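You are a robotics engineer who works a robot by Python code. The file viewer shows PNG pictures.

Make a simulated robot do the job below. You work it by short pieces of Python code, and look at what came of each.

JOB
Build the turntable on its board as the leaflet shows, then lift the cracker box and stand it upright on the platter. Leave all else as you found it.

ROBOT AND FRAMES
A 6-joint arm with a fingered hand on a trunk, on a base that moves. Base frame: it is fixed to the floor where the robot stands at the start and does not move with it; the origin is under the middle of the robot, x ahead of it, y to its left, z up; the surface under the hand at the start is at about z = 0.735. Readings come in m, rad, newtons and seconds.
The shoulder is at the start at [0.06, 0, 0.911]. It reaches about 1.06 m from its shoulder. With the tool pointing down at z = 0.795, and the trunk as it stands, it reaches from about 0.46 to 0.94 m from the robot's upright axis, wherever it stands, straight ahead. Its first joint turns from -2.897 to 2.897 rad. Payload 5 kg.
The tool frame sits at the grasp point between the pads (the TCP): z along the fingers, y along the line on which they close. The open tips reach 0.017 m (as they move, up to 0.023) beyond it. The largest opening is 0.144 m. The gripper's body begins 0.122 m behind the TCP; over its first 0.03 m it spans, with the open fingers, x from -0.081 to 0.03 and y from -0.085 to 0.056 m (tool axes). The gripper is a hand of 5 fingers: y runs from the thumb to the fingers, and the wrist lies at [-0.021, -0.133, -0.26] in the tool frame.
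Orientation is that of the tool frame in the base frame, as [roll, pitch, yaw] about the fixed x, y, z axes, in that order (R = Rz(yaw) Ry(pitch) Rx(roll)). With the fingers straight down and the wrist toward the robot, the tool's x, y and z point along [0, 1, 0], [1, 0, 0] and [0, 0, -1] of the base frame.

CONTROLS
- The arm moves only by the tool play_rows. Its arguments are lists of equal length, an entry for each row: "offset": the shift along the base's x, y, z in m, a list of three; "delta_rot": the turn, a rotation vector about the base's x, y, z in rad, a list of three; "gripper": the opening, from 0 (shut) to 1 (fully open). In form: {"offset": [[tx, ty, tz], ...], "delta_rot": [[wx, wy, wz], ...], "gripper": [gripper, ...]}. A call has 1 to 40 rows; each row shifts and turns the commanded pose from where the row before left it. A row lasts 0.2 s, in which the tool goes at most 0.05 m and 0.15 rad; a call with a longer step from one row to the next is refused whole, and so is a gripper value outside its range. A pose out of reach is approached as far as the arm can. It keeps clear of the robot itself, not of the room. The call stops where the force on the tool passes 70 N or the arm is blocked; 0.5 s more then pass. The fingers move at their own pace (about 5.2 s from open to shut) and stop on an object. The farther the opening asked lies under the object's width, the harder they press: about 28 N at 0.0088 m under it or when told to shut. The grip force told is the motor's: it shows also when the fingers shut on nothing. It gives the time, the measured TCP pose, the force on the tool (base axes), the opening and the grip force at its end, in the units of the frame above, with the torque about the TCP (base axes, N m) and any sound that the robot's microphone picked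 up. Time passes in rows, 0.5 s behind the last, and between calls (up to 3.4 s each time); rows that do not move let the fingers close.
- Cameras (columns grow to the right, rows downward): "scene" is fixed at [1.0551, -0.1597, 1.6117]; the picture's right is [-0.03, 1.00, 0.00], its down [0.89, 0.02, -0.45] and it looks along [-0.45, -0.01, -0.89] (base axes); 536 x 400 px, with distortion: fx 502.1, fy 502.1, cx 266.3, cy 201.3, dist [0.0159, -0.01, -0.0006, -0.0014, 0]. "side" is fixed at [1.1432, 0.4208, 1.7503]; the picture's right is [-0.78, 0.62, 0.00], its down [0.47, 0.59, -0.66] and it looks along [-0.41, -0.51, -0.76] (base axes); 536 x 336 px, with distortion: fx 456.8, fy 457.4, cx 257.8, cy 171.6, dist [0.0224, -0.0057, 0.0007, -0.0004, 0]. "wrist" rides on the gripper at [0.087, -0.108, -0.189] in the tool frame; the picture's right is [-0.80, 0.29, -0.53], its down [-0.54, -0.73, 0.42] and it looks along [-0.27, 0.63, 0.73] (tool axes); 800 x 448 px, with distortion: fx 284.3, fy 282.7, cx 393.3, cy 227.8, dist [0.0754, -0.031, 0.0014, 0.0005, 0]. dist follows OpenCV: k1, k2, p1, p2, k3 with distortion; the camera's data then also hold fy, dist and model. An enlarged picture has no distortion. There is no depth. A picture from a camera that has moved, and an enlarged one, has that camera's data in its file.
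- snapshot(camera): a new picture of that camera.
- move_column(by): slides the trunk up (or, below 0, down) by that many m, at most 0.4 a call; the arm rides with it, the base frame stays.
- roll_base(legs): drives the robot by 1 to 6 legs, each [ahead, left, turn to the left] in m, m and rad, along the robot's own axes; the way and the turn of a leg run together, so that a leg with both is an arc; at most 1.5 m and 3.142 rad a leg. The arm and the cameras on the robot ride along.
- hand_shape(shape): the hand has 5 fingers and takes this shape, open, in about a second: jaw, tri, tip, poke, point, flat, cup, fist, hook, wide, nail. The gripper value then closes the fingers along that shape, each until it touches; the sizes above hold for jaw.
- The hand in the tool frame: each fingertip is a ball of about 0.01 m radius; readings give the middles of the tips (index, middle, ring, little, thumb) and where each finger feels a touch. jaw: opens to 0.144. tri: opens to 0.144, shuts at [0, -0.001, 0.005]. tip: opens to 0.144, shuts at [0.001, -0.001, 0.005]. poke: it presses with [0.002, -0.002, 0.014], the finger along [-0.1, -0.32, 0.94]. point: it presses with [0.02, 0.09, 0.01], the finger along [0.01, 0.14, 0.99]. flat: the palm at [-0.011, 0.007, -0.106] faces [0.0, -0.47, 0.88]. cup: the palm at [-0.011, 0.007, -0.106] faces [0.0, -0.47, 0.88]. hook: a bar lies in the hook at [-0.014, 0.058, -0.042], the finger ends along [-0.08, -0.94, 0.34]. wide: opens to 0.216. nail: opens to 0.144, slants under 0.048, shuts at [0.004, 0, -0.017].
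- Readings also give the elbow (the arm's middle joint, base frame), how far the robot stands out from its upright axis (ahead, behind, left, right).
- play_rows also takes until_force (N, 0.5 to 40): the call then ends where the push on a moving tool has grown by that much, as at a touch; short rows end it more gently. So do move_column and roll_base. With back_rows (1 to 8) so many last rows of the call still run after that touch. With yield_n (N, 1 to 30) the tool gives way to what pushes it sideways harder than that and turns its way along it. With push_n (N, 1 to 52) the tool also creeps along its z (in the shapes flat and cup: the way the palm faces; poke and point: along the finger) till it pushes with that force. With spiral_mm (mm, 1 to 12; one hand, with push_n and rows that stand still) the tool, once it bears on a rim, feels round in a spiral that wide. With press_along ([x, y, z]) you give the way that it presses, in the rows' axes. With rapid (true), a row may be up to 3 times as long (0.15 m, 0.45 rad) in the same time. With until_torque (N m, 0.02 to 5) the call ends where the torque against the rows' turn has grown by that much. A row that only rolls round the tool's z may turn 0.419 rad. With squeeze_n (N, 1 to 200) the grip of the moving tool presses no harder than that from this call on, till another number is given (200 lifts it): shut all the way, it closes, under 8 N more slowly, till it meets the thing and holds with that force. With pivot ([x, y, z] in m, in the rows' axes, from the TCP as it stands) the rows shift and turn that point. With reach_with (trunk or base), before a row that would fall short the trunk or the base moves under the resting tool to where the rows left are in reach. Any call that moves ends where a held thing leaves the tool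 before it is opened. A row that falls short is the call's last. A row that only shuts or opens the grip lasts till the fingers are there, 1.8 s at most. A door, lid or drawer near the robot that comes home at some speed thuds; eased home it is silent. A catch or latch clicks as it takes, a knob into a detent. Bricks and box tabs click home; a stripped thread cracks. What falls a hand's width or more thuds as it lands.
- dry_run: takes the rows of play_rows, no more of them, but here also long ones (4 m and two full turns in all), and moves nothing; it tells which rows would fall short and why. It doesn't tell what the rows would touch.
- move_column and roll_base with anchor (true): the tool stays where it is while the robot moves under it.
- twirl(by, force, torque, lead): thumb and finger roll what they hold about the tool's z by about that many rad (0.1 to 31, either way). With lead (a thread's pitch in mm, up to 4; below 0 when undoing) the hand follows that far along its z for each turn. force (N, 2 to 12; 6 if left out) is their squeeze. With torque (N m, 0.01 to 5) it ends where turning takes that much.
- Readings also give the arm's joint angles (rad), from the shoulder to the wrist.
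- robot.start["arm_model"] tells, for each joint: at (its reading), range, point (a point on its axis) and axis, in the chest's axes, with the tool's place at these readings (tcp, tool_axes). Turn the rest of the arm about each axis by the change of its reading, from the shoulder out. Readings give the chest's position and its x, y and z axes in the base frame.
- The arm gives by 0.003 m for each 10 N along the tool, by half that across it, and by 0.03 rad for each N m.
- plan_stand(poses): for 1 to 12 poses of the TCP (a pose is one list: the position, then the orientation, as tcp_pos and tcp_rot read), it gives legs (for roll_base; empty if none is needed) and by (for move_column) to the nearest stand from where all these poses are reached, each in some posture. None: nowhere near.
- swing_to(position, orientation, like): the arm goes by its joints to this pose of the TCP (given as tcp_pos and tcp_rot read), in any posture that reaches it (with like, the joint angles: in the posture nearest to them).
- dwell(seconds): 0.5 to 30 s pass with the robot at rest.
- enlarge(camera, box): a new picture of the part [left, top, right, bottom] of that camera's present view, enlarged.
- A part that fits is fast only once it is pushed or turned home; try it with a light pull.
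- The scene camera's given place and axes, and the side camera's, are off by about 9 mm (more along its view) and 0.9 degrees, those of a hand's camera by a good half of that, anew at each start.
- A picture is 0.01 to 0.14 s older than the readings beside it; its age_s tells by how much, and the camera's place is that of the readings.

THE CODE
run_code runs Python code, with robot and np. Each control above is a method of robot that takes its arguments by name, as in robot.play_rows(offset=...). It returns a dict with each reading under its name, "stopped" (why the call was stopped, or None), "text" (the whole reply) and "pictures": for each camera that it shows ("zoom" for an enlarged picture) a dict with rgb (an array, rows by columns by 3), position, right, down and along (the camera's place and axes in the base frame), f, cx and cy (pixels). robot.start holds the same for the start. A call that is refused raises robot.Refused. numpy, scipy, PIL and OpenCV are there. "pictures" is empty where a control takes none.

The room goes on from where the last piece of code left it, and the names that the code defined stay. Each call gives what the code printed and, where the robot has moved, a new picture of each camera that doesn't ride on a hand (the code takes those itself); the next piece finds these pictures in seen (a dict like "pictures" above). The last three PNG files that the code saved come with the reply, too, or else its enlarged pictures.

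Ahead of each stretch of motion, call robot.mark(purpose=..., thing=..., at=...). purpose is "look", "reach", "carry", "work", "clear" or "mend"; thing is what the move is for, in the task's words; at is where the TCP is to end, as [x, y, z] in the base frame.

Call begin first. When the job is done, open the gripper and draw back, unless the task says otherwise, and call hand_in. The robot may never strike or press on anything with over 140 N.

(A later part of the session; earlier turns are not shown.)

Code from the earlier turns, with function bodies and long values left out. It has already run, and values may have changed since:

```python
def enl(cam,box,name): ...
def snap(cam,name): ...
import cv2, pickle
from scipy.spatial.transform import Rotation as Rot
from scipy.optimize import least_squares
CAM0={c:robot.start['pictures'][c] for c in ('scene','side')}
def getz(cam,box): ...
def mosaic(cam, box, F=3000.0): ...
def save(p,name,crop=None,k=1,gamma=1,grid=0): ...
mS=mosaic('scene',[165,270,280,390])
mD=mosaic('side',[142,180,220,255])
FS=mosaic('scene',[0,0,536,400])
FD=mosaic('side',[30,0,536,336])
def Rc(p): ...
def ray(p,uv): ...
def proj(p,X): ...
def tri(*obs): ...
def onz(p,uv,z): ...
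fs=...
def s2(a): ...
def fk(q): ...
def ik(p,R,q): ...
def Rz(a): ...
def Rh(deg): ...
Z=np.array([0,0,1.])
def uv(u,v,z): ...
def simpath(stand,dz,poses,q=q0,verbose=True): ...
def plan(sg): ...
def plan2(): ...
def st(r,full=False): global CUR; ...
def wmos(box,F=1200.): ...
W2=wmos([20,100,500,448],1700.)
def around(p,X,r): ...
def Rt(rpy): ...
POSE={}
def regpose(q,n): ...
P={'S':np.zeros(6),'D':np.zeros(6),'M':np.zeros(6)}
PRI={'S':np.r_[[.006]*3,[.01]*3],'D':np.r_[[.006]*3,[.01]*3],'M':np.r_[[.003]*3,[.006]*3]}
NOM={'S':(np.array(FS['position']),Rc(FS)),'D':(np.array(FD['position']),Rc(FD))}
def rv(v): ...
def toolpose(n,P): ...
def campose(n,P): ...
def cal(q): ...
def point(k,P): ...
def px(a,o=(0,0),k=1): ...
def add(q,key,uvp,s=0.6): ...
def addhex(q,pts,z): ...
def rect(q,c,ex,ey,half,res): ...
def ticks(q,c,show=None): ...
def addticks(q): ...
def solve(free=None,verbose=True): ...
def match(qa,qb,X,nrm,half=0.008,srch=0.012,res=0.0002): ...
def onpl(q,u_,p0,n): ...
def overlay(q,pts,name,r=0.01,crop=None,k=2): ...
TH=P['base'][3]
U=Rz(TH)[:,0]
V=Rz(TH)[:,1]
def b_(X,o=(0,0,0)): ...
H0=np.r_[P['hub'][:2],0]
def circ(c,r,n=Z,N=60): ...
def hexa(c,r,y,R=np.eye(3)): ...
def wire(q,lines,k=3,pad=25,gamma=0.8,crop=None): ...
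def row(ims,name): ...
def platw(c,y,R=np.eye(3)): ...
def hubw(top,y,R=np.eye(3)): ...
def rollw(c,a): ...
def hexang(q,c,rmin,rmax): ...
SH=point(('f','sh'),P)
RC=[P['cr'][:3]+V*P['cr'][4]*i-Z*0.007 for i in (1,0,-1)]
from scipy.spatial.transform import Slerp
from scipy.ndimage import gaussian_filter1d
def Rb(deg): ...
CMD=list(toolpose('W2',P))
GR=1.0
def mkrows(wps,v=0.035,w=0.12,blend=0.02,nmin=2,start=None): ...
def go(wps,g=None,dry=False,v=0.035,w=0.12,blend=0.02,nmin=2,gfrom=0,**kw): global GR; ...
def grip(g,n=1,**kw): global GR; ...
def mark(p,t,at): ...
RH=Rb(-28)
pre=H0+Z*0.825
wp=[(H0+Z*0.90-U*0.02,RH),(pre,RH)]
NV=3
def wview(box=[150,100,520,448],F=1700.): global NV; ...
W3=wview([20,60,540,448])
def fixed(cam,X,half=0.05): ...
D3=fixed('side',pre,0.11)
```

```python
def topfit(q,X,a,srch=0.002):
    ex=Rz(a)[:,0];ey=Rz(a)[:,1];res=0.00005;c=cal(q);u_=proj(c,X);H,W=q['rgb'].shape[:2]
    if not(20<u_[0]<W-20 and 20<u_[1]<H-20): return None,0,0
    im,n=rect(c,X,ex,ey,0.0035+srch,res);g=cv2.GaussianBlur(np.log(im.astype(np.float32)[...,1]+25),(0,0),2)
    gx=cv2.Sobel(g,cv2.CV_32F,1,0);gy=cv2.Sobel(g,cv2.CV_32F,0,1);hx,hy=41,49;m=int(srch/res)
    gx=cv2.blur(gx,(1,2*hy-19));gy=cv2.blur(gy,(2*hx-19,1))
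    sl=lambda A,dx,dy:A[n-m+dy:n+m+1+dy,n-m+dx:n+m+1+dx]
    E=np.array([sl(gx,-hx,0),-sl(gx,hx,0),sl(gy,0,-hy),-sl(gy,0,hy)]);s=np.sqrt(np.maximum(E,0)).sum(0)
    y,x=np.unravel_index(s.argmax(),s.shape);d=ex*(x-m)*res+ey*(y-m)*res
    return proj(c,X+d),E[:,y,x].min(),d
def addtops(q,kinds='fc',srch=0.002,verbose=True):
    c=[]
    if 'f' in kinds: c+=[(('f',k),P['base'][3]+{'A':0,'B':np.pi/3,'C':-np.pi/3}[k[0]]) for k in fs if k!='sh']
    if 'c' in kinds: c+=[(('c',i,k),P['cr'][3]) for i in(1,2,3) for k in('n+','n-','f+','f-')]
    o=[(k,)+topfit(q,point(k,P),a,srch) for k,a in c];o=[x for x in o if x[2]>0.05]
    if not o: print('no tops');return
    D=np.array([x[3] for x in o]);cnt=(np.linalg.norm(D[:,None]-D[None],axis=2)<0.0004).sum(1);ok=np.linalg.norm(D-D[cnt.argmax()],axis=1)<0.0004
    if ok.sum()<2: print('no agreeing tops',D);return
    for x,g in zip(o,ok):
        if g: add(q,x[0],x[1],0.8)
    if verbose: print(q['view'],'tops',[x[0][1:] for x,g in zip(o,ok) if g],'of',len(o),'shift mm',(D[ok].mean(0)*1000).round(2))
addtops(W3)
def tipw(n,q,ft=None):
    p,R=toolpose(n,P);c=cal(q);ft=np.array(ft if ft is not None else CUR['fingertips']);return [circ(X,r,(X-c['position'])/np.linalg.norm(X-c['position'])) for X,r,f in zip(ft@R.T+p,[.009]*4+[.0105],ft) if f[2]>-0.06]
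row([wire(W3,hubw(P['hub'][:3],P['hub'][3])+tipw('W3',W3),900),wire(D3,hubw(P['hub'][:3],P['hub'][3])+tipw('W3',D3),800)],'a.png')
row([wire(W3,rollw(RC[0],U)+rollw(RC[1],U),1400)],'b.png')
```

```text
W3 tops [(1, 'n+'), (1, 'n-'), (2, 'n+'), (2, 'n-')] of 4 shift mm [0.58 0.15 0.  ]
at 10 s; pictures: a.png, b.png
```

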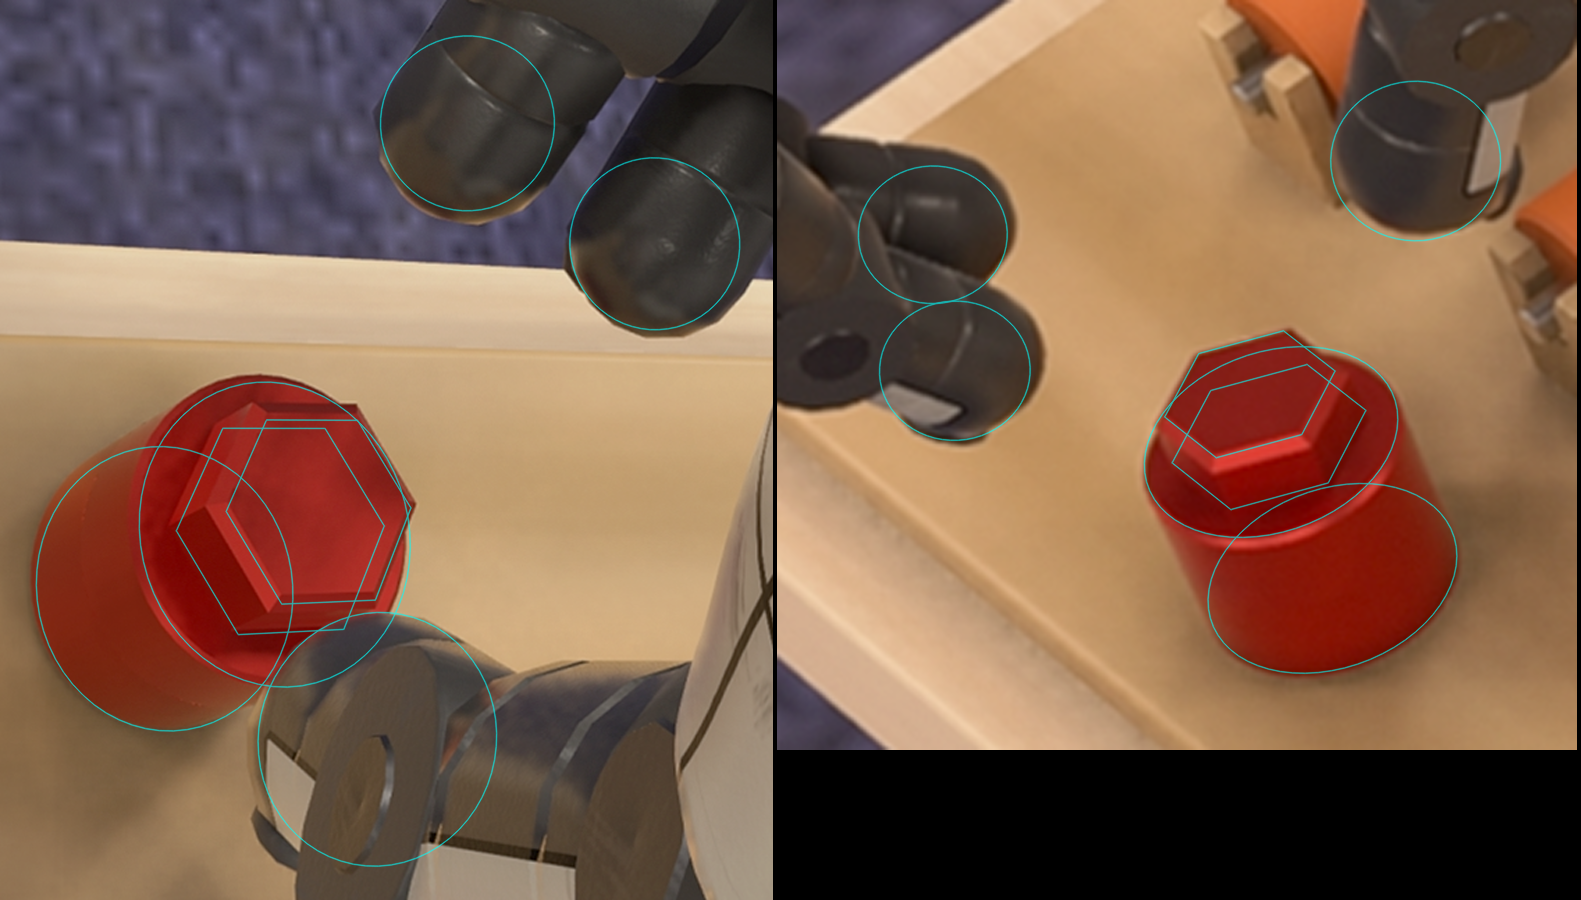

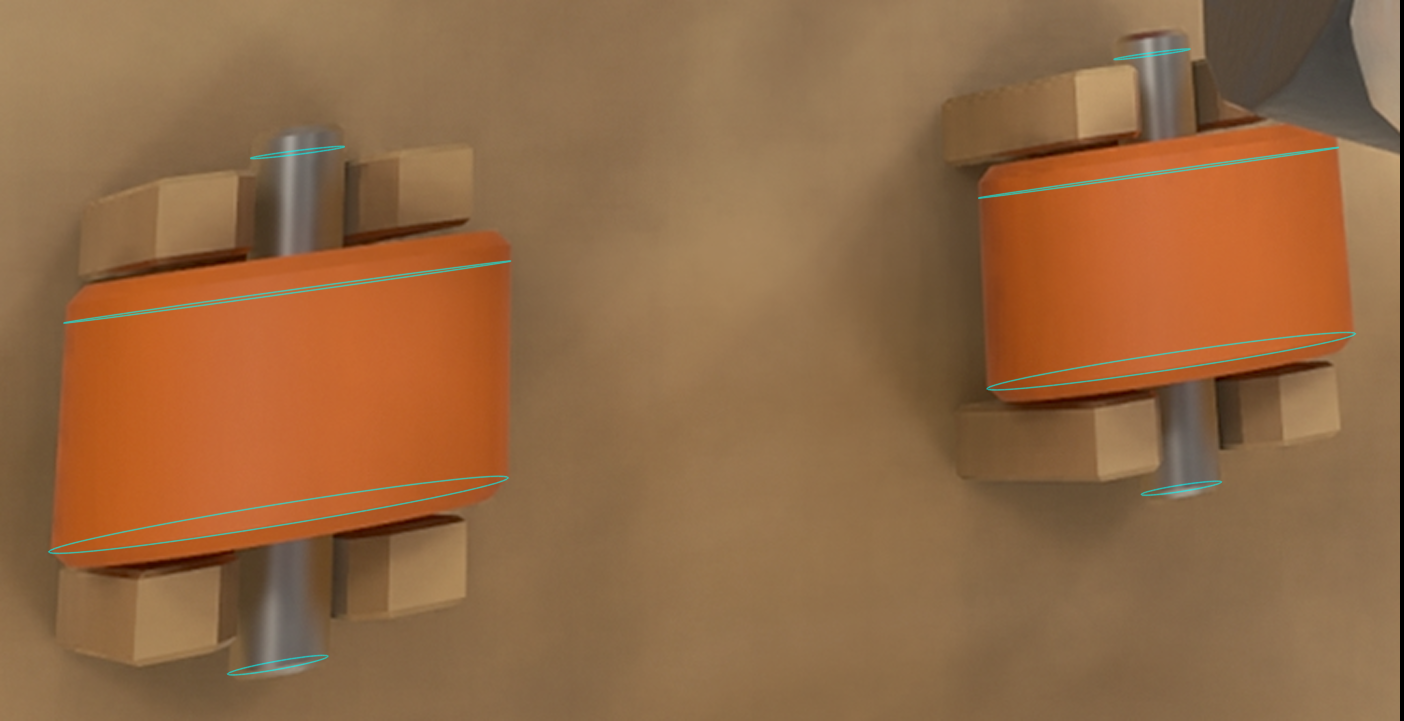

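```python
SV=['M','base','cr','hub']
solve(verbose=SV+['dW3'])
pm,Rm=toolpose('W3',P);print(pm,pm-CMD[0],Rot.from_matrix(Rm@CMD[1].T).as_rotvec())
CMD[0]=pm.copy()
H0=np.r_[P['hub'][:2],0];G=H0+Z*(P['hub'][2]-0.014)-RH@[0.0004,0.002,0]
go([(G,RH)],v=0.015)
r=grip(0,n=3,squeeze_n=12)
W4=wview([230,180,470,448]);D4=fixed('side',G,0.06)
row([wire(W4,hubw(P['hub'][:3],P['hub'][3])+tipw('W4',W4),900),wire(D4,hubw(P['hub'][:3],P['hub'][3])+tipw('W4',D4),800)],'a.png')
```

```text
rms {'D': 0.45, 'S': 0.51, 'W0': 0.27, 'W1': 0.13, 'W2': 0.56, 'W3': 0.15}
out []
M [-0.0021  0.0062 -0.0021 -0.0031  0.0078  0.0024] +- [0.0005 0.0006 0.0006 0.0015 0.0012 0.0014]
base [ 0.87   -0.2424  0.8401  0.2179] +- [0.0005 0.0005 0.0007 0.0013]
cr [ 0.9743 -0.5057  0.774   0.2183  0.0649] +- [0.0005 0.0005 0.0007 0.0013 0.0001]
hub [ 1.0278 -0.4938  0.7892 -0.298 ] +- [0.0006 0.0006 0.0007 0.0112]
dW3 [-0.0002 -0.     -0.0003  0.0001 -0.     -0.    ] +- [0.0004 0.0004 0.0004 0.0015 0.0015 0.0012]
[ 1.027  -0.4946  0.8258] [-0.0005 -0.0006  0.0008] [-0.0003 -0.0001  0.0016]
time_s: 11.5
tcp_pos: [1.0257, -0.4938, 0.7736]
tcp_rot: [-3.137, 0.0, 1.3]
ft_force: [0.2, -0.2, 0.6]
moment: [0.04, 0.0, -0.01]
grip_width: 0.0405
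finger_force: 0.0
shape: tri
fingertips: [[0.0126, 0.0303, 0.0048], [-0.0119, 0.0298, 0.0045], [-0.0353, -0.0106, -0.0785], [-0.0519, -0.0117, -0.0878], [0.0005, -0.0307, 0.0034]]
joint angles: [0.258, 0.719, 0.0, 1.44, -0.482, 0.431, 0.419]
joints allow a turn about the tool's z of: [1.396, 0.0]
trunk travel left (down, up): [-0.4, 0.19]
rows 7 cmd [ 1.0258 -0.4937  0.7752] err [-0.0001 -0.0001 -0.0016] [0.0012 0.0044 0.0007]
time_s: 13.4
tcp_pos: [1.0258, -0.4938, 0.7741]
tcp_rot: [-3.139, 0.001, 1.302]
ft_force: [0.9, 0.3, 1.0]
mean force: [0.24, 0.07, -0.09]
moment: [-0.02, -0.03, 0.02]
grip_width: 0.027
finger_force: 10.8
shape: tri
fingertips: [[0.0117, 0.0237, 0.0045], [-0.0132, 0.023, 0.0062], [-0.0347, -0.0093, -0.0887], [-0.0517, -0.0093, -0.0973], [-0.0002, -0.0241, 0.0042]]
touch: [[0.0078, 0.0179, 0.006], [-0.0081, 0.0155, 0.0056], -, -, [0.0005, -0.0145, 0.0035]]
joint angles: [0.257, 0.719, 0.0, 1.442, -0.485, 0.431, 0.422]
joints allow a turn about the tool's z of: [1.396, 0.0]
trunk travel left (down, up): [-0.4, 0.19]
at 13 s; pictures: scene, side, a.png
```

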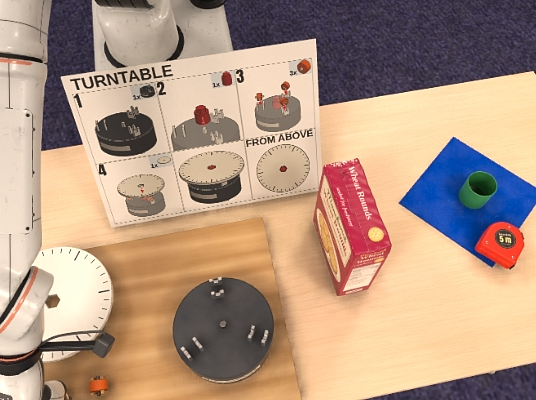

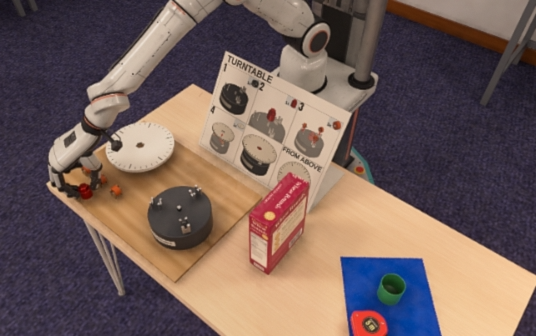

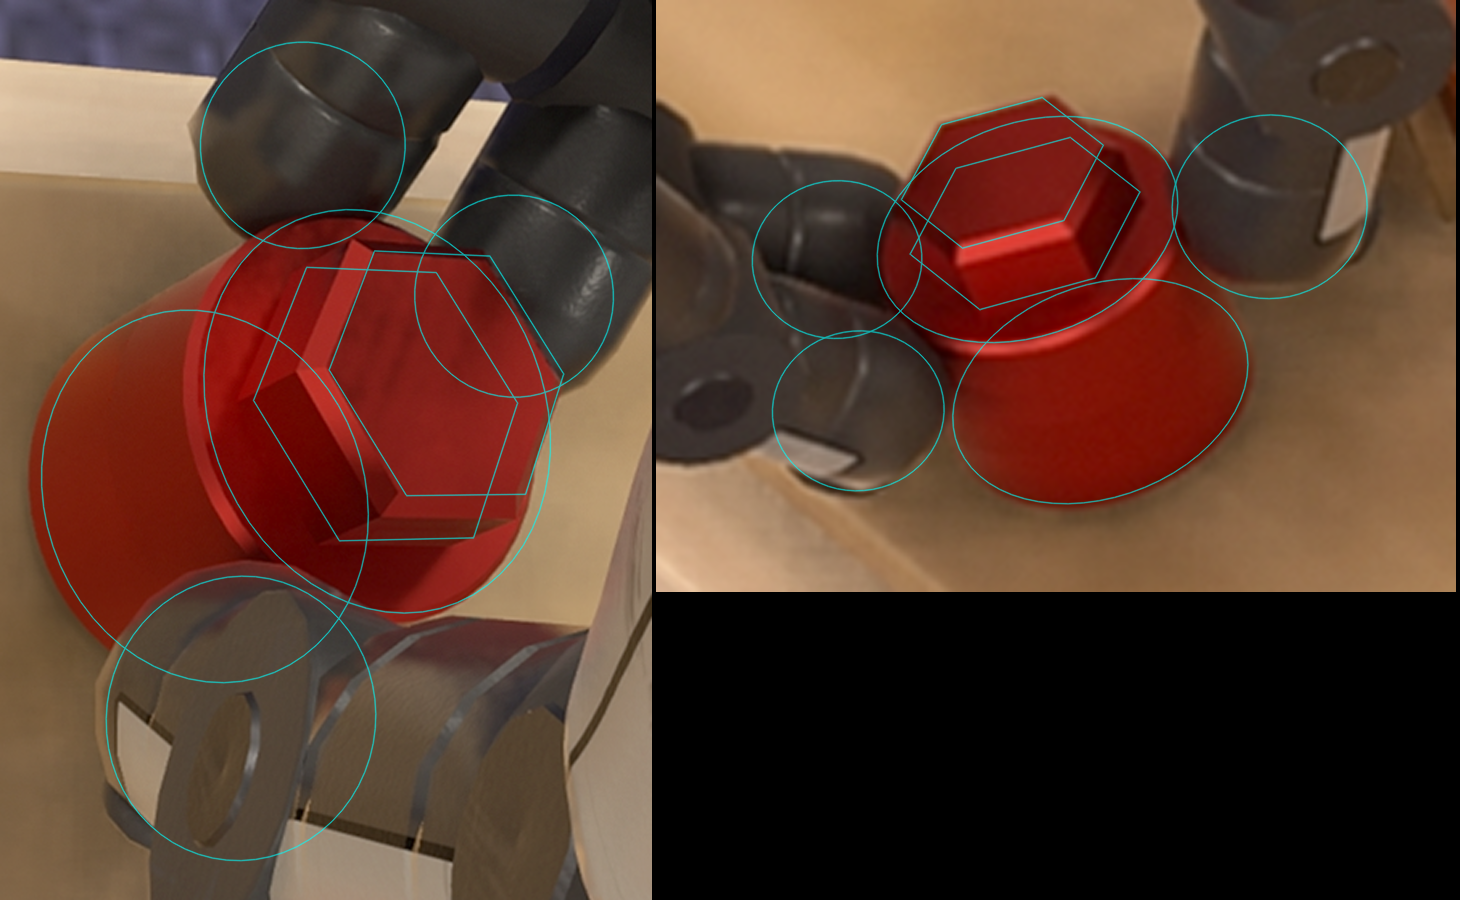

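```python
addtops(W4);solve(['dW4'],verbose=['dW4'])
pm,Rm=toolpose('W4',P);print(pm);CMD[0]=pm.copy()
B0=np.r_[P['base'][:2],0];T=B0+(pm-H0)*[1,1,0]+Z*0.859
wp=[(pm*[1,1,0]+Z*0.89,RH),(T*[1,1,0]+Z*0.895,RH),(T,RH)]
go(wp,dry=True,blend=0.035)
mark('carry','hub',T*[1,1,0]+Z*0.841)
go(wp,blend=0.035,v=0.03)
W5=wview([200,150,470,448]);D5=fixed('side',T-Z*0.015,0.06);S5=fixed('scene',T-Z*0.015,0.09)
save(W5,'a.png',k=0.6);save(D5,'b.png',k=3);save(S5,'c.png',k=1)
```

```text
W4 tops [(1, 'n+'), (1, 'n-'), (2, 'n-')] of 3 shift mm [0.22 0.32 0.  ]
rms {'D': 0.45, 'S': 0.51, 'W0': 0.27, 'W1': 0.13, 'W2': 0.56, 'W3': 0.15, 'W4': 0.32}
out []
dW4 [-0.0002 -0.0001  0.0005 -0.0003  0.0002 -0.0006] +- [0.0001 0.0001 0.0003 0.0015 0.0015 0.001 ]
[ 1.0267 -0.4944  0.7751]
16 every row is in reach
fingertips at the last pose, as now bent (base frame): [[0.896, -0.237, 0.854], [0.888, -0.261, 0.853], [0.851, -0.274, 0.948], [0.847, -0.29, 0.956], [0.846, -0.236, 0.855]]
time_s: 18.3
tcp_pos: [0.8711, -0.2404, 0.858]
tcp_rot: [-3.139, 0.001, 1.3]
ft_force: [0.1, 0.0, -1.5]
moment: [-0.04, 0.02, 0.02]
grip_width: 0.0266
finger_force: 11.3
shape: tri
fingertips: [[0.0117, 0.0237, 0.0045], [-0.0132, 0.023, 0.0062], [-0.035, -0.0062, -0.0938], [-0.0519, -0.0085, -0.1006], [-0.0016, -0.023, 0.0041]]
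touch: [[0.0078, 0.0176, 0.0054], [-0.0079, 0.0173, 0.0061], -, -, [0.0, -0.0148, 0.0044]]
joint angles: [-0.236, 0.337, 0.0, 1.813, -0.937, 0.714, 1.075]
joints allow a turn about the tool's z of: [1.92, -0.349]
trunk travel left (down, up): [-0.4, 0.19]
rows 18 cmd [ 0.8689 -0.2429  0.859 ] err [ 0.0022  0.0025 -0.001 ] [-0.0003  0.0028  0.0007]
at 18 s; pictures: scene, side, a.png, b.png, c.png
```

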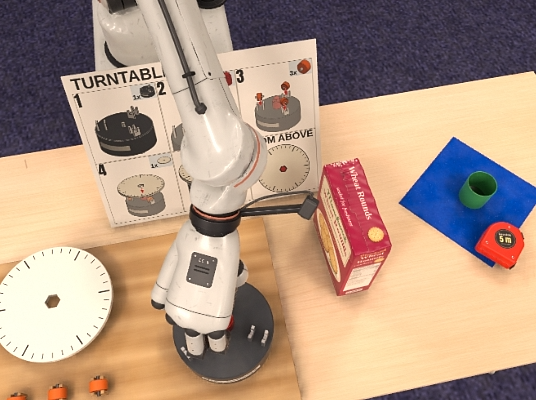

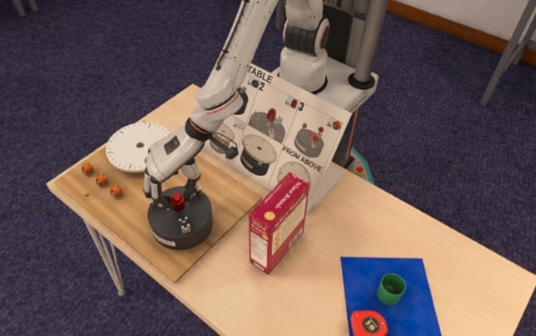

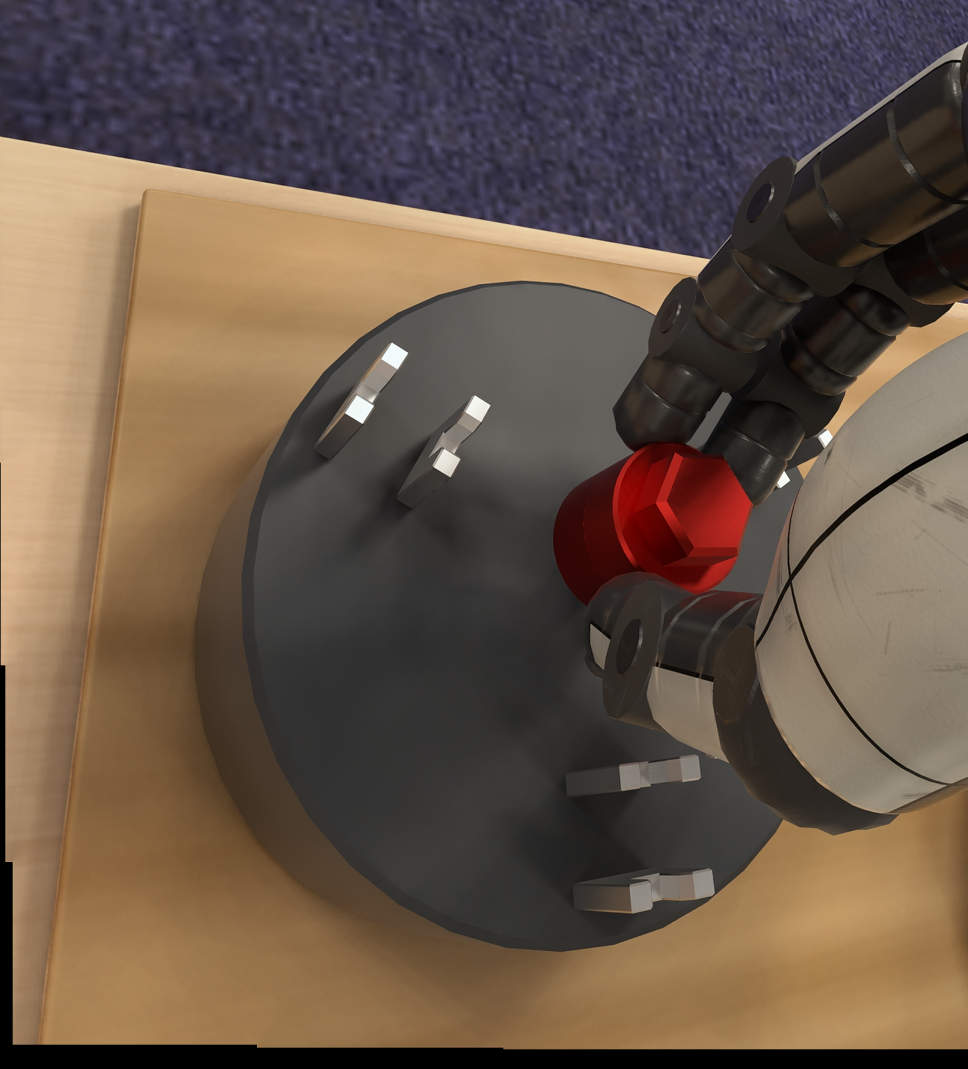

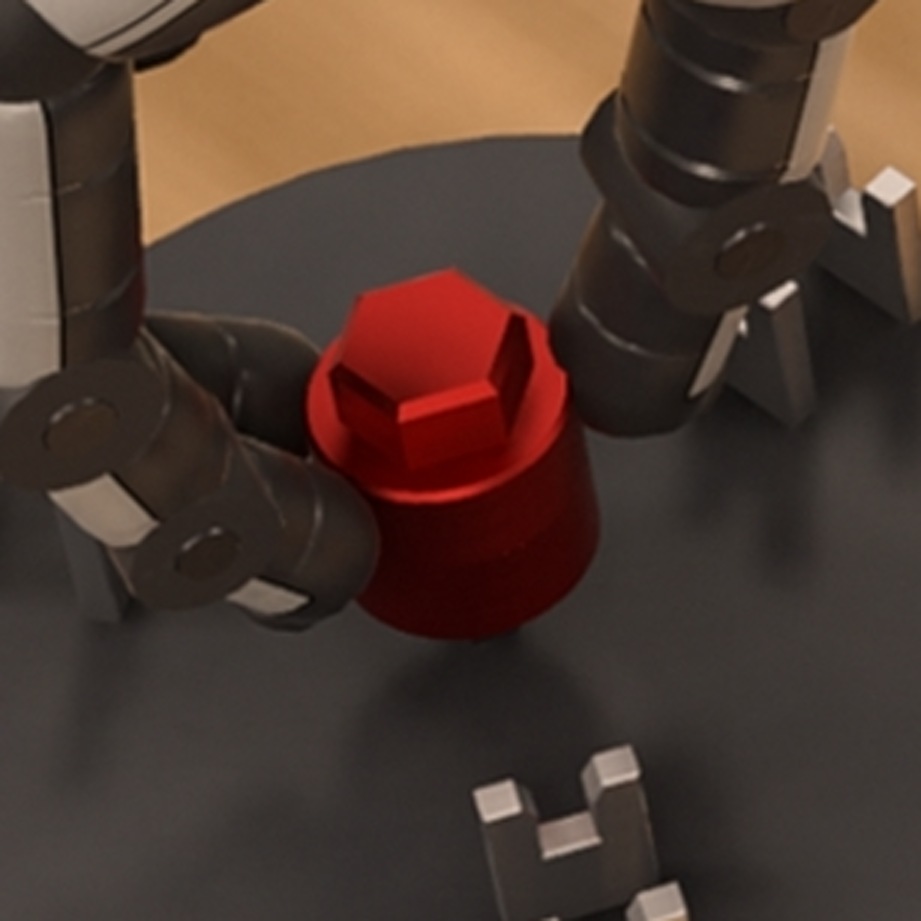

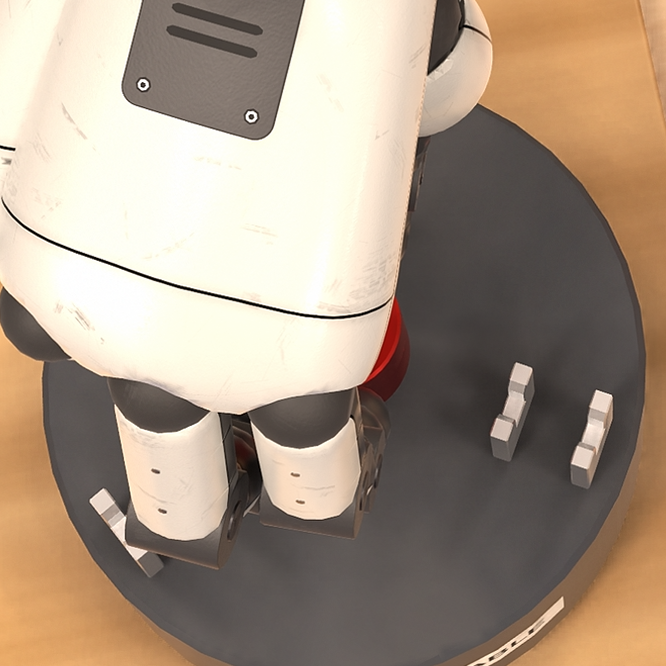

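```python
addtops(W5,'f',srch=0.003);solve(verbose=SV+['dW5'])
from scipy.ndimage import map_coordinates
# edge models in the object's frame: returns points and tangents visible from camera position c (object frame)
def e_circ(z,r,c,n1,n2,N=72,sil=False):
    a=np.arange(N)*2*np.pi/N;er=np.c_[np.cos(a),np.sin(a),0*a];X=er*r+Z*z;T=np.cross(Z,er);d=c-X
    f1=((er*n1[0]+Z*n1[1])*d).sum(1)>0;f2=((er*n2[0]+Z*n2[1])*d).sum(1)>0;m=(f1^f2) if sil else (f1|f2)
    return X[m],T[m]
def e_cyl(z0,z1,r,c,N=10):
    a0=np.arctan2(c[1],c[0]);da=np.arccos(r/np.hypot(*c[:2]));X=[[r*np.cos(a),r*np.sin(a),z] for a in(a0-da,a0+da) for z in np.linspace(z0,z1,N)]
    return np.array(X),np.tile(Z,(2*N,1))
def e_hex(z,r,N=8):
    H=hexa(Z*z,r,0);s=np.linspace(.15,.85,N)[:,None]
    return np.vstack([H[i]+s*(H[i+1]-H[i]) for i in range(6)]),np.vstack([np.tile((H[i+1]-H[i])/r,(N,1)) for i in range(6)])
def cat(E): return np.vstack([e[0] for e in E]),np.vstack([e[1] for e in E])
HD=dict(r=0.0168,rh=0.0113,h=0.0395)
def m_hub(c): return cat([e_hex(0,HD['rh']),e_circ(-0.0105,HD['r'],c,(1,0),(.7,.7),sil=True),e_circ(-HD['h'],HD['r'],c,(1,0),(0,-1),sil=True),e_cyl(-0.037,-0.013,HD['r'],c)])
def edgefit(model,views,p,R,srch=(0.002,0.001,0.0006,0.0004),sig=(0.003,0.03),chan=None,extra=None):
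    p0,R0=np.array(p,float),R.copy();x=np.zeros(6+(len(extra[1]) if extra else 0));cs=[cal(q) for q in views]
    e0=[extra[0][k] for k in extra[1]] if extra else []
    G=[cv2.GaussianBlur(np.sqrt(q['rgb'].astype(np.float32)+10),(0,0),0.8) for q in views]
    def setx(x):
        if extra:
            for k,a,b in zip(extra[1],e0,x[6:]): extra[0][k]=a+b
    for sr in srch:
        setx(x);p,R=p0+x[:3],rv(x[3:6])@R0;data=[]
        for c,g in zip(cs,G):
            co=R.T@(c['position']-p);X,T=model(co);u_=proj(c,X@R.T+p);t=proj(c,(X+1e-4*T)@R.T+p)-u_;t/=np.linalg.norm(t,axis=1)[:,None];n=np.c_[-t[:,1],t[:,0]]
            mpp=((p-c['position'])@c['along'])/c['f'];L=max(sr/mpp,2.0);s=np.arange(-L-.5,L+.51,0.25);S=u_[:,None]+s[None,:,None]*n[:,None]
            I=np.stack([map_coordinates(g[...,k],[S[...,1],S[...,0]],order=1,mode='nearest') for k in range(3)],-1)
            D=np.linalg.norm(I[:,4:]-I[:,:-4],axis=2);s=s[2:-2];j=(D*np.exp(-0.5*(s/L)**2)).argmax(1);st_=D[np.arange(len(j)),j]
            ok=(st_>0.18)&(j>0)&(j<len(s)-1)
            if chan is not None:
                k=[np.stack([map_coordinates(c['rgb'][...,ch].astype(np.float32),(u_+(s[j]+o)[:,None]*n).T[::-1],order=1) for ch in range(3)],-1) for o in(-2.5,2.5)]
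                ok&=chan(k[0],k[1])
            data.append((c,co,ok,u_+s[j][:,None]*n,n))
        def res(x):
            setx(x);p,R=p0+x[:3],rv(x[3:6])@R0
            return np.r_[np.concatenate([((proj(c,model(co)[0]@R.T+p)-m)*n).sum(1)[ok] for c,co,ok,m,n in data]),x[:3]/sig[0],x[3:6]/sig[1],x[6:]/0.001]
        s_=least_squares(res,x,loss='cauchy',f_scale=0.8 if sr<0.0009 else 2,x_scale=0.001);x=s_.x
    setx(x);sd=np.sqrt(np.diag(np.linalg.pinv(s_.jac.T@s_.jac)))
    print('n',[int(d[2].sum()) for d in data],'med',np.median(np.abs(s_.fun)).round(2),'sd',sd.round(4),extra[0] if extra else '')
    return p0+x[:3],rv(x[3:6])@R0
isred=lambda a:(a[:,0]>2.2*a[:,1])&(a[:,0]>35)
red=lambda a,b:isred(a)|isred(b)
def eul(R): return Rot.from_matrix(R).as_euler('xyz',degrees=True).round(2)
HY=P['base'][3]-np.pi/6
p3,R3=edgefit(m_hub,[W2,W3,FD],P['hub'][:3],Rz(HY),chan=red,extra=(HD,['r','rh','h']));print(p3,eul(R3))
p4,R4=edgefit(m_hub,[W4,D4],p3,R3,chan=red);print(p4,eul(R4))
a,A=toolpose('W4',P);b,B=toolpose('W5',P);print('tool',b)
p5,R5=edgefit(m_hub,[W5,D5,S5],b+B@A.T@(p4-a),B@A.T@R4,chan=red);print(p5,eul(R5),np.degrees(HY))
print('bottom',p5-R5[:,2]*0.04,'shaft',point(('f','sh'),P))
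row([wire(q,hubw(p5,0,R5),700) for q in (W5,D5)],'a.png')
save(fixed('side',H0+Z*0.755,0.03),'b.png',k=4)
```

```text
W5 tops [('Bi1',), ('Bi2',), ('Bo1',), ('Bo2',)] of 4 shift mm [ 0.29 -0.12  0.  ]
rms {'D': 0.45, 'S': 0.51, 'W0': 0.27, 'W1': 0.13, 'W2': 0.56, 'W3': 0.22, 'W4': 0.24, 'W5': 0.18}
out []
M [-0.0021  0.0062 -0.0021 -0.003   0.0077  0.0025] +- [0.0005 0.0006 0.0005 0.0014 0.0012 0.0012]
base [ 0.8701 -0.2424  0.8399  0.2179] +- [0.0005 0.0005 0.0006 0.0011]
cr [ 0.9745 -0.5058  0.7738  0.2185  0.0649] +- [0.0005 0.0005 0.0006 0.0012 0.0001]
hub [ 1.028  -0.4939  0.7889 -0.2979] +- [0.0005 0.0005 0.0007 0.0112]
dW5 [-0.0002  0.0002 -0.0001 -0.0001  0.0001  0.0002] +- [0.0003 0.0003 0.0004 0.0015 0.0015 0.0014]
n [134, 99, 119] med 0.34 sd [0.0001 0.0001 0.0001 0.0025 0.0024 0.0118 0.     0.     0.0002] {'r': np.float64(0.016709442011975755), 'rh': np.float64(0.011124564985077164), 'h': np.float64(0.040272393294868994)}
[ 1.0281 -0.4939  0.7893] [  0.29   0.25 -17.71]
n [81, 120] med 0.48 sd [0.0001 0.0001 0.0002 0.0018 0.0024 0.0131] 
[ 1.0277 -0.494   0.7889] [  0.81   0.06 -18.87]
tool [ 0.8704 -0.2409  0.8588]
n [91, 116, 18] med 0.47 sd [0.0001 0.0001 0.0001 0.0017 0.0024 0.014 ] 
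[ 0.871  -0.2411  0.8732] [  1.66  -0.05 -17.53] -17.51502656353083
bottom [ 0.8714 -0.24    0.8332] shaft [ 0.8701 -0.2424  0.8277]
at 18 s; pictures: a.png, b.png
```

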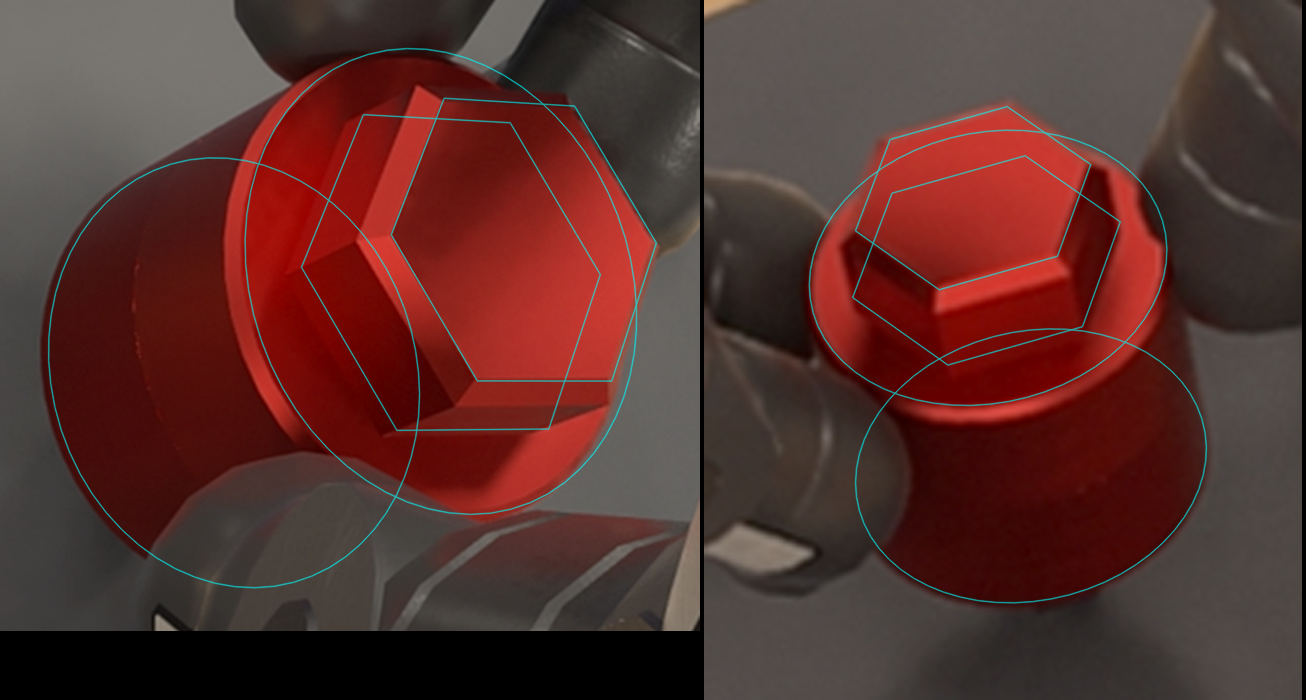

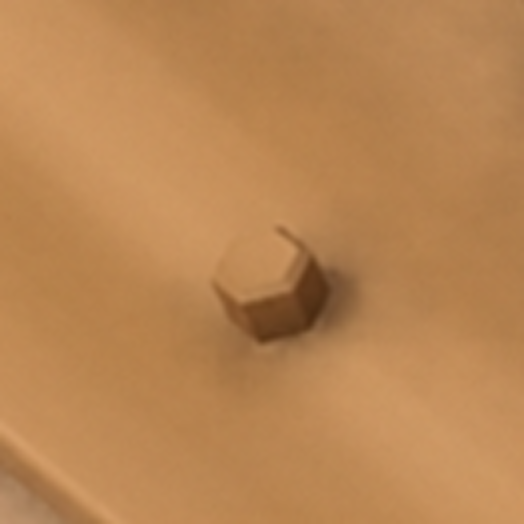

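```python
def objmove(view,p,R,pt,Rtg):
    # tool pose that brings the held object from (p,R) to (pt,Rtg); resets CMD to the measured pose
    a,A=toolpose(view,P);CMD[:]=[a.copy(),A.copy()];D=Rtg@R.T
    return pt+D@(a-p),D@A
def follow(v0,v1,p,R):
    a,A=toolpose(v0,P);b,B=toolpose(v1,P);return b+B@A.T@(p-a),B@A.T@R
B0=np.r_[P['base'][:2],0]
tp,tR=objmove('W5',p5,R5,B0+Z*0.8697,rv([0.003,0,0])@Rz(HY))
go([(tp,tR)],v=0.004)
W6=wview([230,200,470,448]);D6=fixed('side',tp-Z*0.01,0.04)
addtops(W6,'f');solve(['d'+W6['view']],verbose=False)
p6,R6=edgefit(m_hub,[W6,D6],*follow('W5','W6',p5,R5),chan=red);print(p6,eul(R6),'bottom',p6-R6[:,2]*0.04,'shaft',point(('f','sh'),P))
```

```text
time_s: 19.0
tcp_pos: [0.8678, -0.2431, 0.8554]
tcp_rot: [-3.137, 0.031, 1.301]
ft_force: [0.5, 0.6, 0.1]
moment: [-0.02, 0.03, 0.02]
grip_width: 0.0266
finger_force: 12.2
shape: tri
fingertips: [[0.0117, 0.0237, 0.0045], [-0.0132, 0.023, 0.0062], [-0.035, -0.0062, -0.0938], [-0.0519, -0.0085, -0.1006], [-0.0016, -0.023, 0.0041]]
touch: [[0.0076, 0.0168, 0.0049], [-0.0086, 0.0176, 0.0057], -, -, [-0.0003, -0.0148, 0.0037]]
joint angles: [-0.241, 0.349, 0.0, 1.799, -0.956, 0.745, 1.063]
joints allow a turn about the tool's z of: [1.92, -0.349]
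trunk travel left (down, up): [-0.4, 0.19]
rows 2 cmd [ 0.8694 -0.2425  0.8553] err [-0.0016 -0.0006  0.0001] [-0.004   0.0011  0.001 ]
W6 tops [('Bi1',), ('Bi2',), ('Bo1',), ('Bo2',)] of 4 shift mm [-1.59  1.05  0.  ]
n [84, 115] med 0.44 sd [0.0001 0.0001 0.0001 0.0017 0.0024 0.013 ] 
[ 0.8709 -0.2434  0.8709] [  0.07  -0.05 -17.16] bottom [ 0.8709 -0.2434  0.8309] shaft [ 0.8701 -0.2424  0.8277]
at 19 s; pictures: scene, side, 289_zoom.png, 290_zoom.png, 291_zoom.png
```

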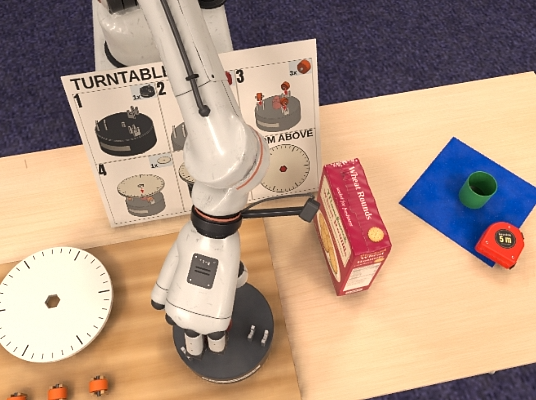

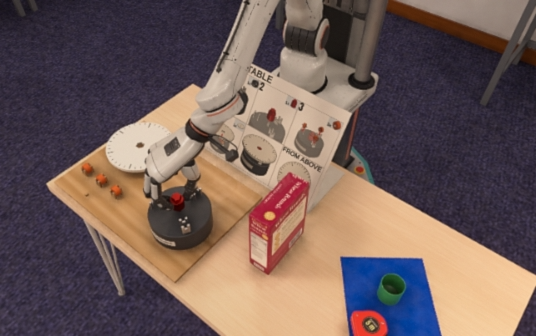

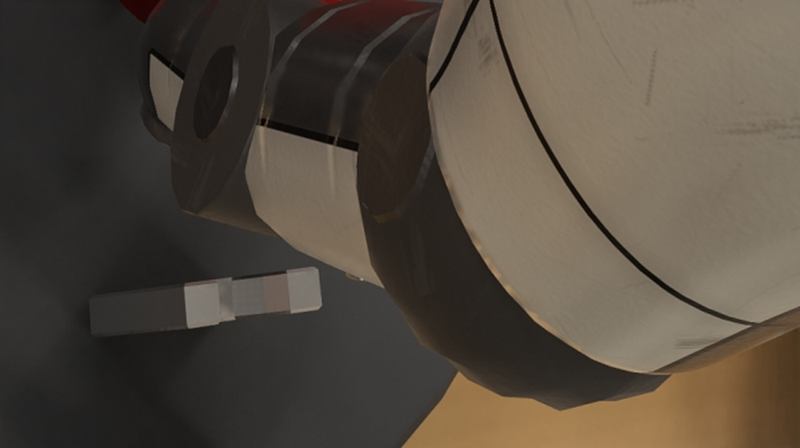

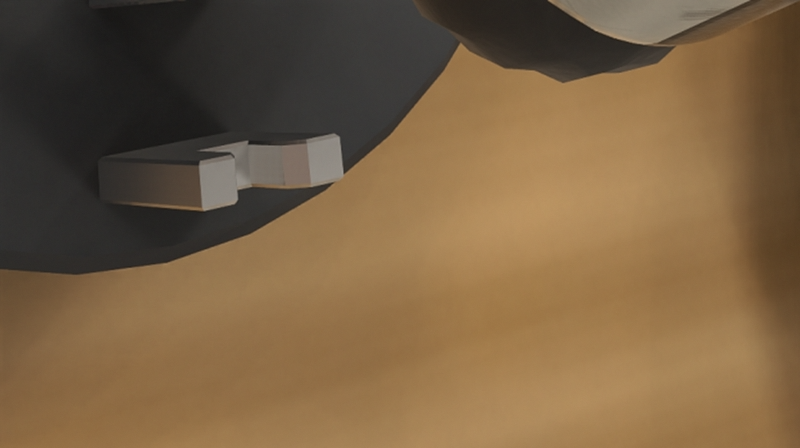

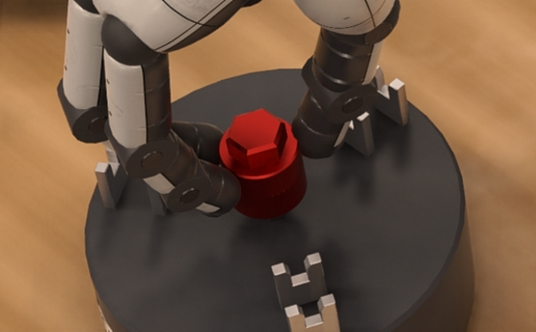

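```python
def topfit(q,X,a,srch=0.002,side=0):
    ex=Rz(a)[:,0];ey=Rz(a)[:,1];res=0.00005;c=cal(q);u_=proj(c,X);H,W=q['rgb'].shape[:2]
    if not(20<u_[0]<W-20 and 20<u_[1]<H-20): return None,0,0
    im,n=rect(c,X,ex,ey,0.0035+srch,res);g=cv2.GaussianBlur(np.log(im.astype(np.float32)[...,1]+60),(0,0),2)
    gx=cv2.Sobel(g,cv2.CV_32F,1,0);gy=cv2.Sobel(g,cv2.CV_32F,0,1);hx,hy=42,49;m=int(srch/res)
    gx=cv2.blur(gx,(1,2*hy-19));gy=cv2.blur(gy,(2*hx-19,1))
    sl=lambda A,dx,dy:A[n-m+dy:n+m+1+dy,n-m+dx:n+m+1+dx]
    E=np.array([sl(gx,-hx,0),-sl(gx,hx,0),sl(gy,0,-hy),-sl(gy,0,hy)])
    var=np.sqrt(np.maximum(cv2.blur(g*g,(66,80))-cv2.blur(g,(66,80))**2,0))
    s=np.sqrt(np.maximum(E,0)).sum(0)-4*sl(var,0,0)
    y,x=np.unravel_index(s.argmax(),s.shape);d=ex*(x-m)*res+ey*(y-m)*res
    return proj(c,X+d),np.sort(E[:,y,x])[1],d
def addtops(q,kinds='fc',srch=0.0025,verbose=True,tol=0.0006):
    c=[]
    if 'f' in kinds: c+=[(('f',k),P['base'][3]+{'A':0,'B':np.pi/3,'C':-np.pi/3}[k[0]]) for k in fs if k!='sh']
    if 'c' in kinds: c+=[(('c',i,k),P['cr'][3]) for i in(1,2,3) for k in('n+','n-','f+','f-')]
    o=[(k,)+topfit(q,point(k,P),a,srch) for k,a in c];o=[x for x in o if x[2]>0.06]
    if not o: print('no tops');return
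    D=np.array([x[3] for x in o]);cnt=(np.linalg.norm(D[:,None]-D[None],axis=2)<tol).sum(1);ok=np.linalg.norm(D-D[cnt.argmax()],axis=1)<tol
    if verbose: print(q['view'],'tops',[(''.join(map(str,x[0][1:]))+('' if g else '!'),*(x[3][:2]*1000).round(1).tolist()) for x,g in zip(o,ok)])
    if ok.sum()<2: return
    for x,g in zip(o,ok):
        if g and q['view'] not in NOM: add(q,x[0],x[1],0.8)
for k in PRI:
    if k.startswith('dW'): PRI[k]=np.r_[[.0008]*3,[.002]*3]
for q in (W3,W4): addtops(q,'c')
for q in (W5,W6,D5,D6,S5): addtops(q,'f')
solve(verbose=SV+['dW5','dW6'])
p5,R5=edgefit(m_hub,[W5,D5,S5],p5,R5,chan=red);print(p5,eul(R5))
pf,Rf=follow('W5','W6',p5,R5);print('rigid',pf,eul(Rf))
p6,R6=edgefit(m_hub,[W6,D6],pf,Rf,chan=red);print(p6,eul(R6),'bottom',p6-R6[:,2]*0.04,'shaft',point(('f','sh'),P),toolpose('W6',P)[0])
row([wire(q,hubw(p6,0,R6),500) for q in (W6,D6)],'a.png')
```

```text
W3 tops [('1n+', -0.1, 0.0), ('1n-', -0.0, -0.0), ('1f+', -0.2, 0.0), ('1f-', -0.1, -0.0), ('2n+', -0.0, -0.0), ('2n-', -0.0, -0.1), ('2f+', -0.1, -0.1)]
W4 tops [('1n+', 0.0, 0.0), ('1n-', 0.0, 0.0), ('1f+', -0.1, -0.0), ('1f-', -0.1, -0.0), ('2n+', -0.0, 0.1), ('2n-', -0.0, 0.0), ('3n+', -0.5, 0.0)]
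W5 tops [('Ao1', 0.0, 0.3), ('Ao2', -0.0, 0.3), ('Ai1', -0.2, 0.3), ('Ai2', -0.2, 0.3), ('Bi1', 0.0, 0.0), ('Bi2', 0.0, 0.0), ('Bo1', -0.0, -0.0), ('Bo2', -0.0, -0.0), ('Ci1', 0.0, 0.3), ('Co1!', -0.6, 1.1)]
W6 tops [('Ao1!', 0.8, 0.3), ('Ao2', -0.1, 0.1), ('Ai1', -0.2, 0.2), ('Ai2', -0.2, 0.2), ('Bi1', 0.0, 0.0), ('Bi2', 0.0, 0.0), ('Bo1', -0.0, -0.0), ('Bo2', 0.0, 0.0), ('Co1!', -0.9, -0.6)]
D tops [('Bi1', 0.1, 0.3), ('Bi2!', 0.1, -0.3)]
no tops
S tops [('Bi1', -0.1, -0.3), ('Bi2', -0.0, -0.2), ('Bo1', -0.1, -0.2), ('Bo2', -0.0, -0.2), ('Co1', 0.3, -0.5)]
rms {'D': 0.45, 'S': 0.51, 'W0': 0.23, 'W1': 0.1, 'W2': 0.57, 'W3': 0.22, 'W4': 0.88, 'W5': 0.59, 'W6': 0.27}
out []
M [-0.0021  0.0064 -0.0021 -0.0019  0.0071  0.0016] +- [0.0005 0.0006 0.0006 0.0015 0.0012 0.0015]
base [ 0.8697 -0.2424  0.8397  0.2184] +- [0.0006 0.0005 0.0006 0.0014]
cr [ 0.9742 -0.5057  0.7736  0.2188  0.0649] +- [0.0006 0.0005 0.0007 0.0015 0.0001]
hub [ 1.0277 -0.4937  0.7887 -0.2973] +- [0.0006 0.0006 0.0007 0.0112]
dW5 [-0.0005  0.0003 -0.0001 -0.0014  0.0009  0.0003] +- [0.0004 0.0004 0.0004 0.0018 0.0018 0.0012]
dW6 [ 0.0009 -0.0007  0.0005 -0.0003  0.      0.0002] +- [0.0004 0.0004 0.0004 0.0019 0.0019 0.0013]
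n [92, 117, 17] med 0.46 sd [0.0001 0.0001 0.0001 0.0016 0.0023 0.0128] 
[ 0.8707 -0.2411  0.8731] [  1.57  -0.02 -17.26]
rigid [ 0.8707 -0.2435  0.8705] [ -0.04   0.04 -17.19]
n [83, 117] med 0.43 sd [0.0001 0.0001 0.0001 0.0017 0.0024 0.0125] 
[ 0.8706 -0.2433  0.8708] [ -0.01  -0.05 -17.15] bottom [ 0.8706 -0.2433  0.8308] shaft [ 0.8697 -0.2424  0.8274] [ 0.8699 -0.2436  0.8562]
at 19 s; pictures: a.png
```

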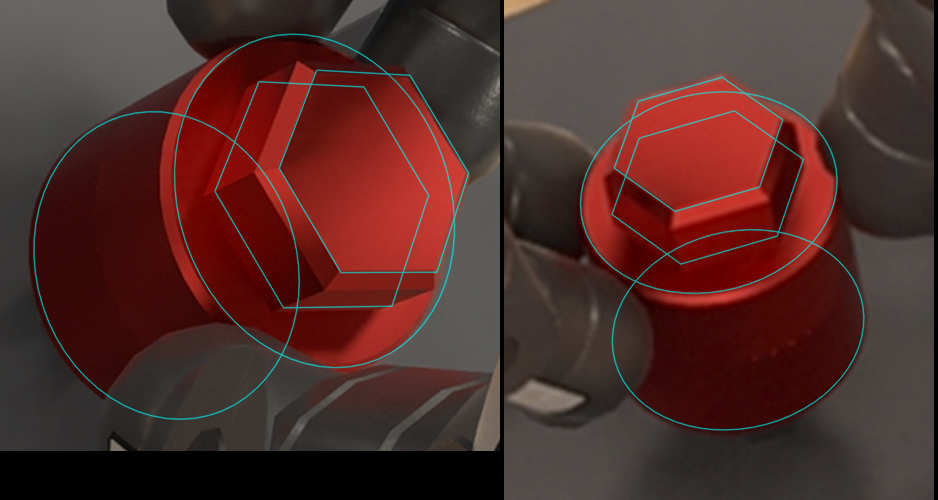

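```python
B0=np.r_[P['base'][:2],0]
tp,tR=objmove('W6',p6,R6,B0+[0,-0.0001,0.8688],R6)
mark('work','hub onto the shaft',tp-Z*0.014)
def rows(o,d=None,g=None,**kw):
    global GR
    o=np.array(o,float);d=np.zeros_like(o) if d is None else np.array(d);g=GR if g is None else g
    gl=list(map(float,g)) if np.ndim(g) else [float(g)]*len(o);GR=gl[-1]
    r=st(robot.play_rows(offset=o.tolist(),delta_rot=d.tolist(),gripper=gl,**kw));CMD[:]=[np.array(r['tcp_pos']),Rt(r['tcp_rot'])];return r
r=rows([tp-CMD[0]]+[[0,0,-0.0015]]*11,until_force=7)
W7=wview([230,200,470,448]);D7=fixed('side',tp-Z*0.02,0.06)
addtops(W7,'f');solve(['d'+W7['view']],verbose=False)
pf,Rf=follow('W6','W7',p6,R6);print('rigid',pf,eul(Rf))
p7,R7=edgefit(m_hub,[W7,D7],pf,Rf,chan=red);print(p7,eul(R7),'bottom',p7-R7[:,2]*0.04,'shaft',point(('f','sh'),P))
row([wire(q,hubw(p7,0,R7),600,pad=90) for q in (W7,D7)],'a.png')
```

```text
time_s: 21.6
tcp_pos: [0.8681, -0.2429, 0.84]
tcp_rot: [-3.14, 0.028, 1.302]
ft_force: [1.3, 0.0, 5.7]
moment: [0.03, 0.02, -0.02]
grip_width: 0.0254
finger_force: 12.3
shape: tri
fingertips: [[0.0131, 0.0238, 0.0049], [-0.0132, 0.023, 0.0062], [-0.035, -0.0062, -0.0938], [-0.0519, -0.0085, -0.1006], [-0.0003, -0.0228, 0.0041]]
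touch: [[0.0093, 0.0175, 0.0053], [-0.0083, 0.0158, 0.0059], -, -, [0.0005, -0.0154, 0.004]]
joint angles: [-0.243, 0.368, 0.0, 1.819, -0.988, 0.714, 1.121]
joints allow a turn about the tool's z of: [1.92, -0.349]
trunk travel left (down, up): [-0.4, 0.19]
W7 tops [('Ao1!', 0.9, 0.2), ('Ao2', -0.0, -0.0), ('Ai2', -0.1, 0.1), ('Bi1', 0.1, -0.0), ('Bi2', 0.2, -0.1), ('Bo1', 0.1, -0.0), ('Bo2', 0.2, 0.0), ('Ci1!', 0.6, 0.5)]
rigid [ 0.869  -0.2428  0.8551] [  0.1   -0.23 -17.1 ]
n [83, 86] med 0.56 sd [0.0001 0.0001 0.0001 0.0032 0.0032 0.0117] 
[ 0.8696 -0.2425  0.8546] [  0.65   0.36 -17.11] bottom [ 0.8695 -0.242   0.8146] shaft [ 0.8697 -0.2424  0.8274]
at 22 s; pictures: scene, side, a.png
```

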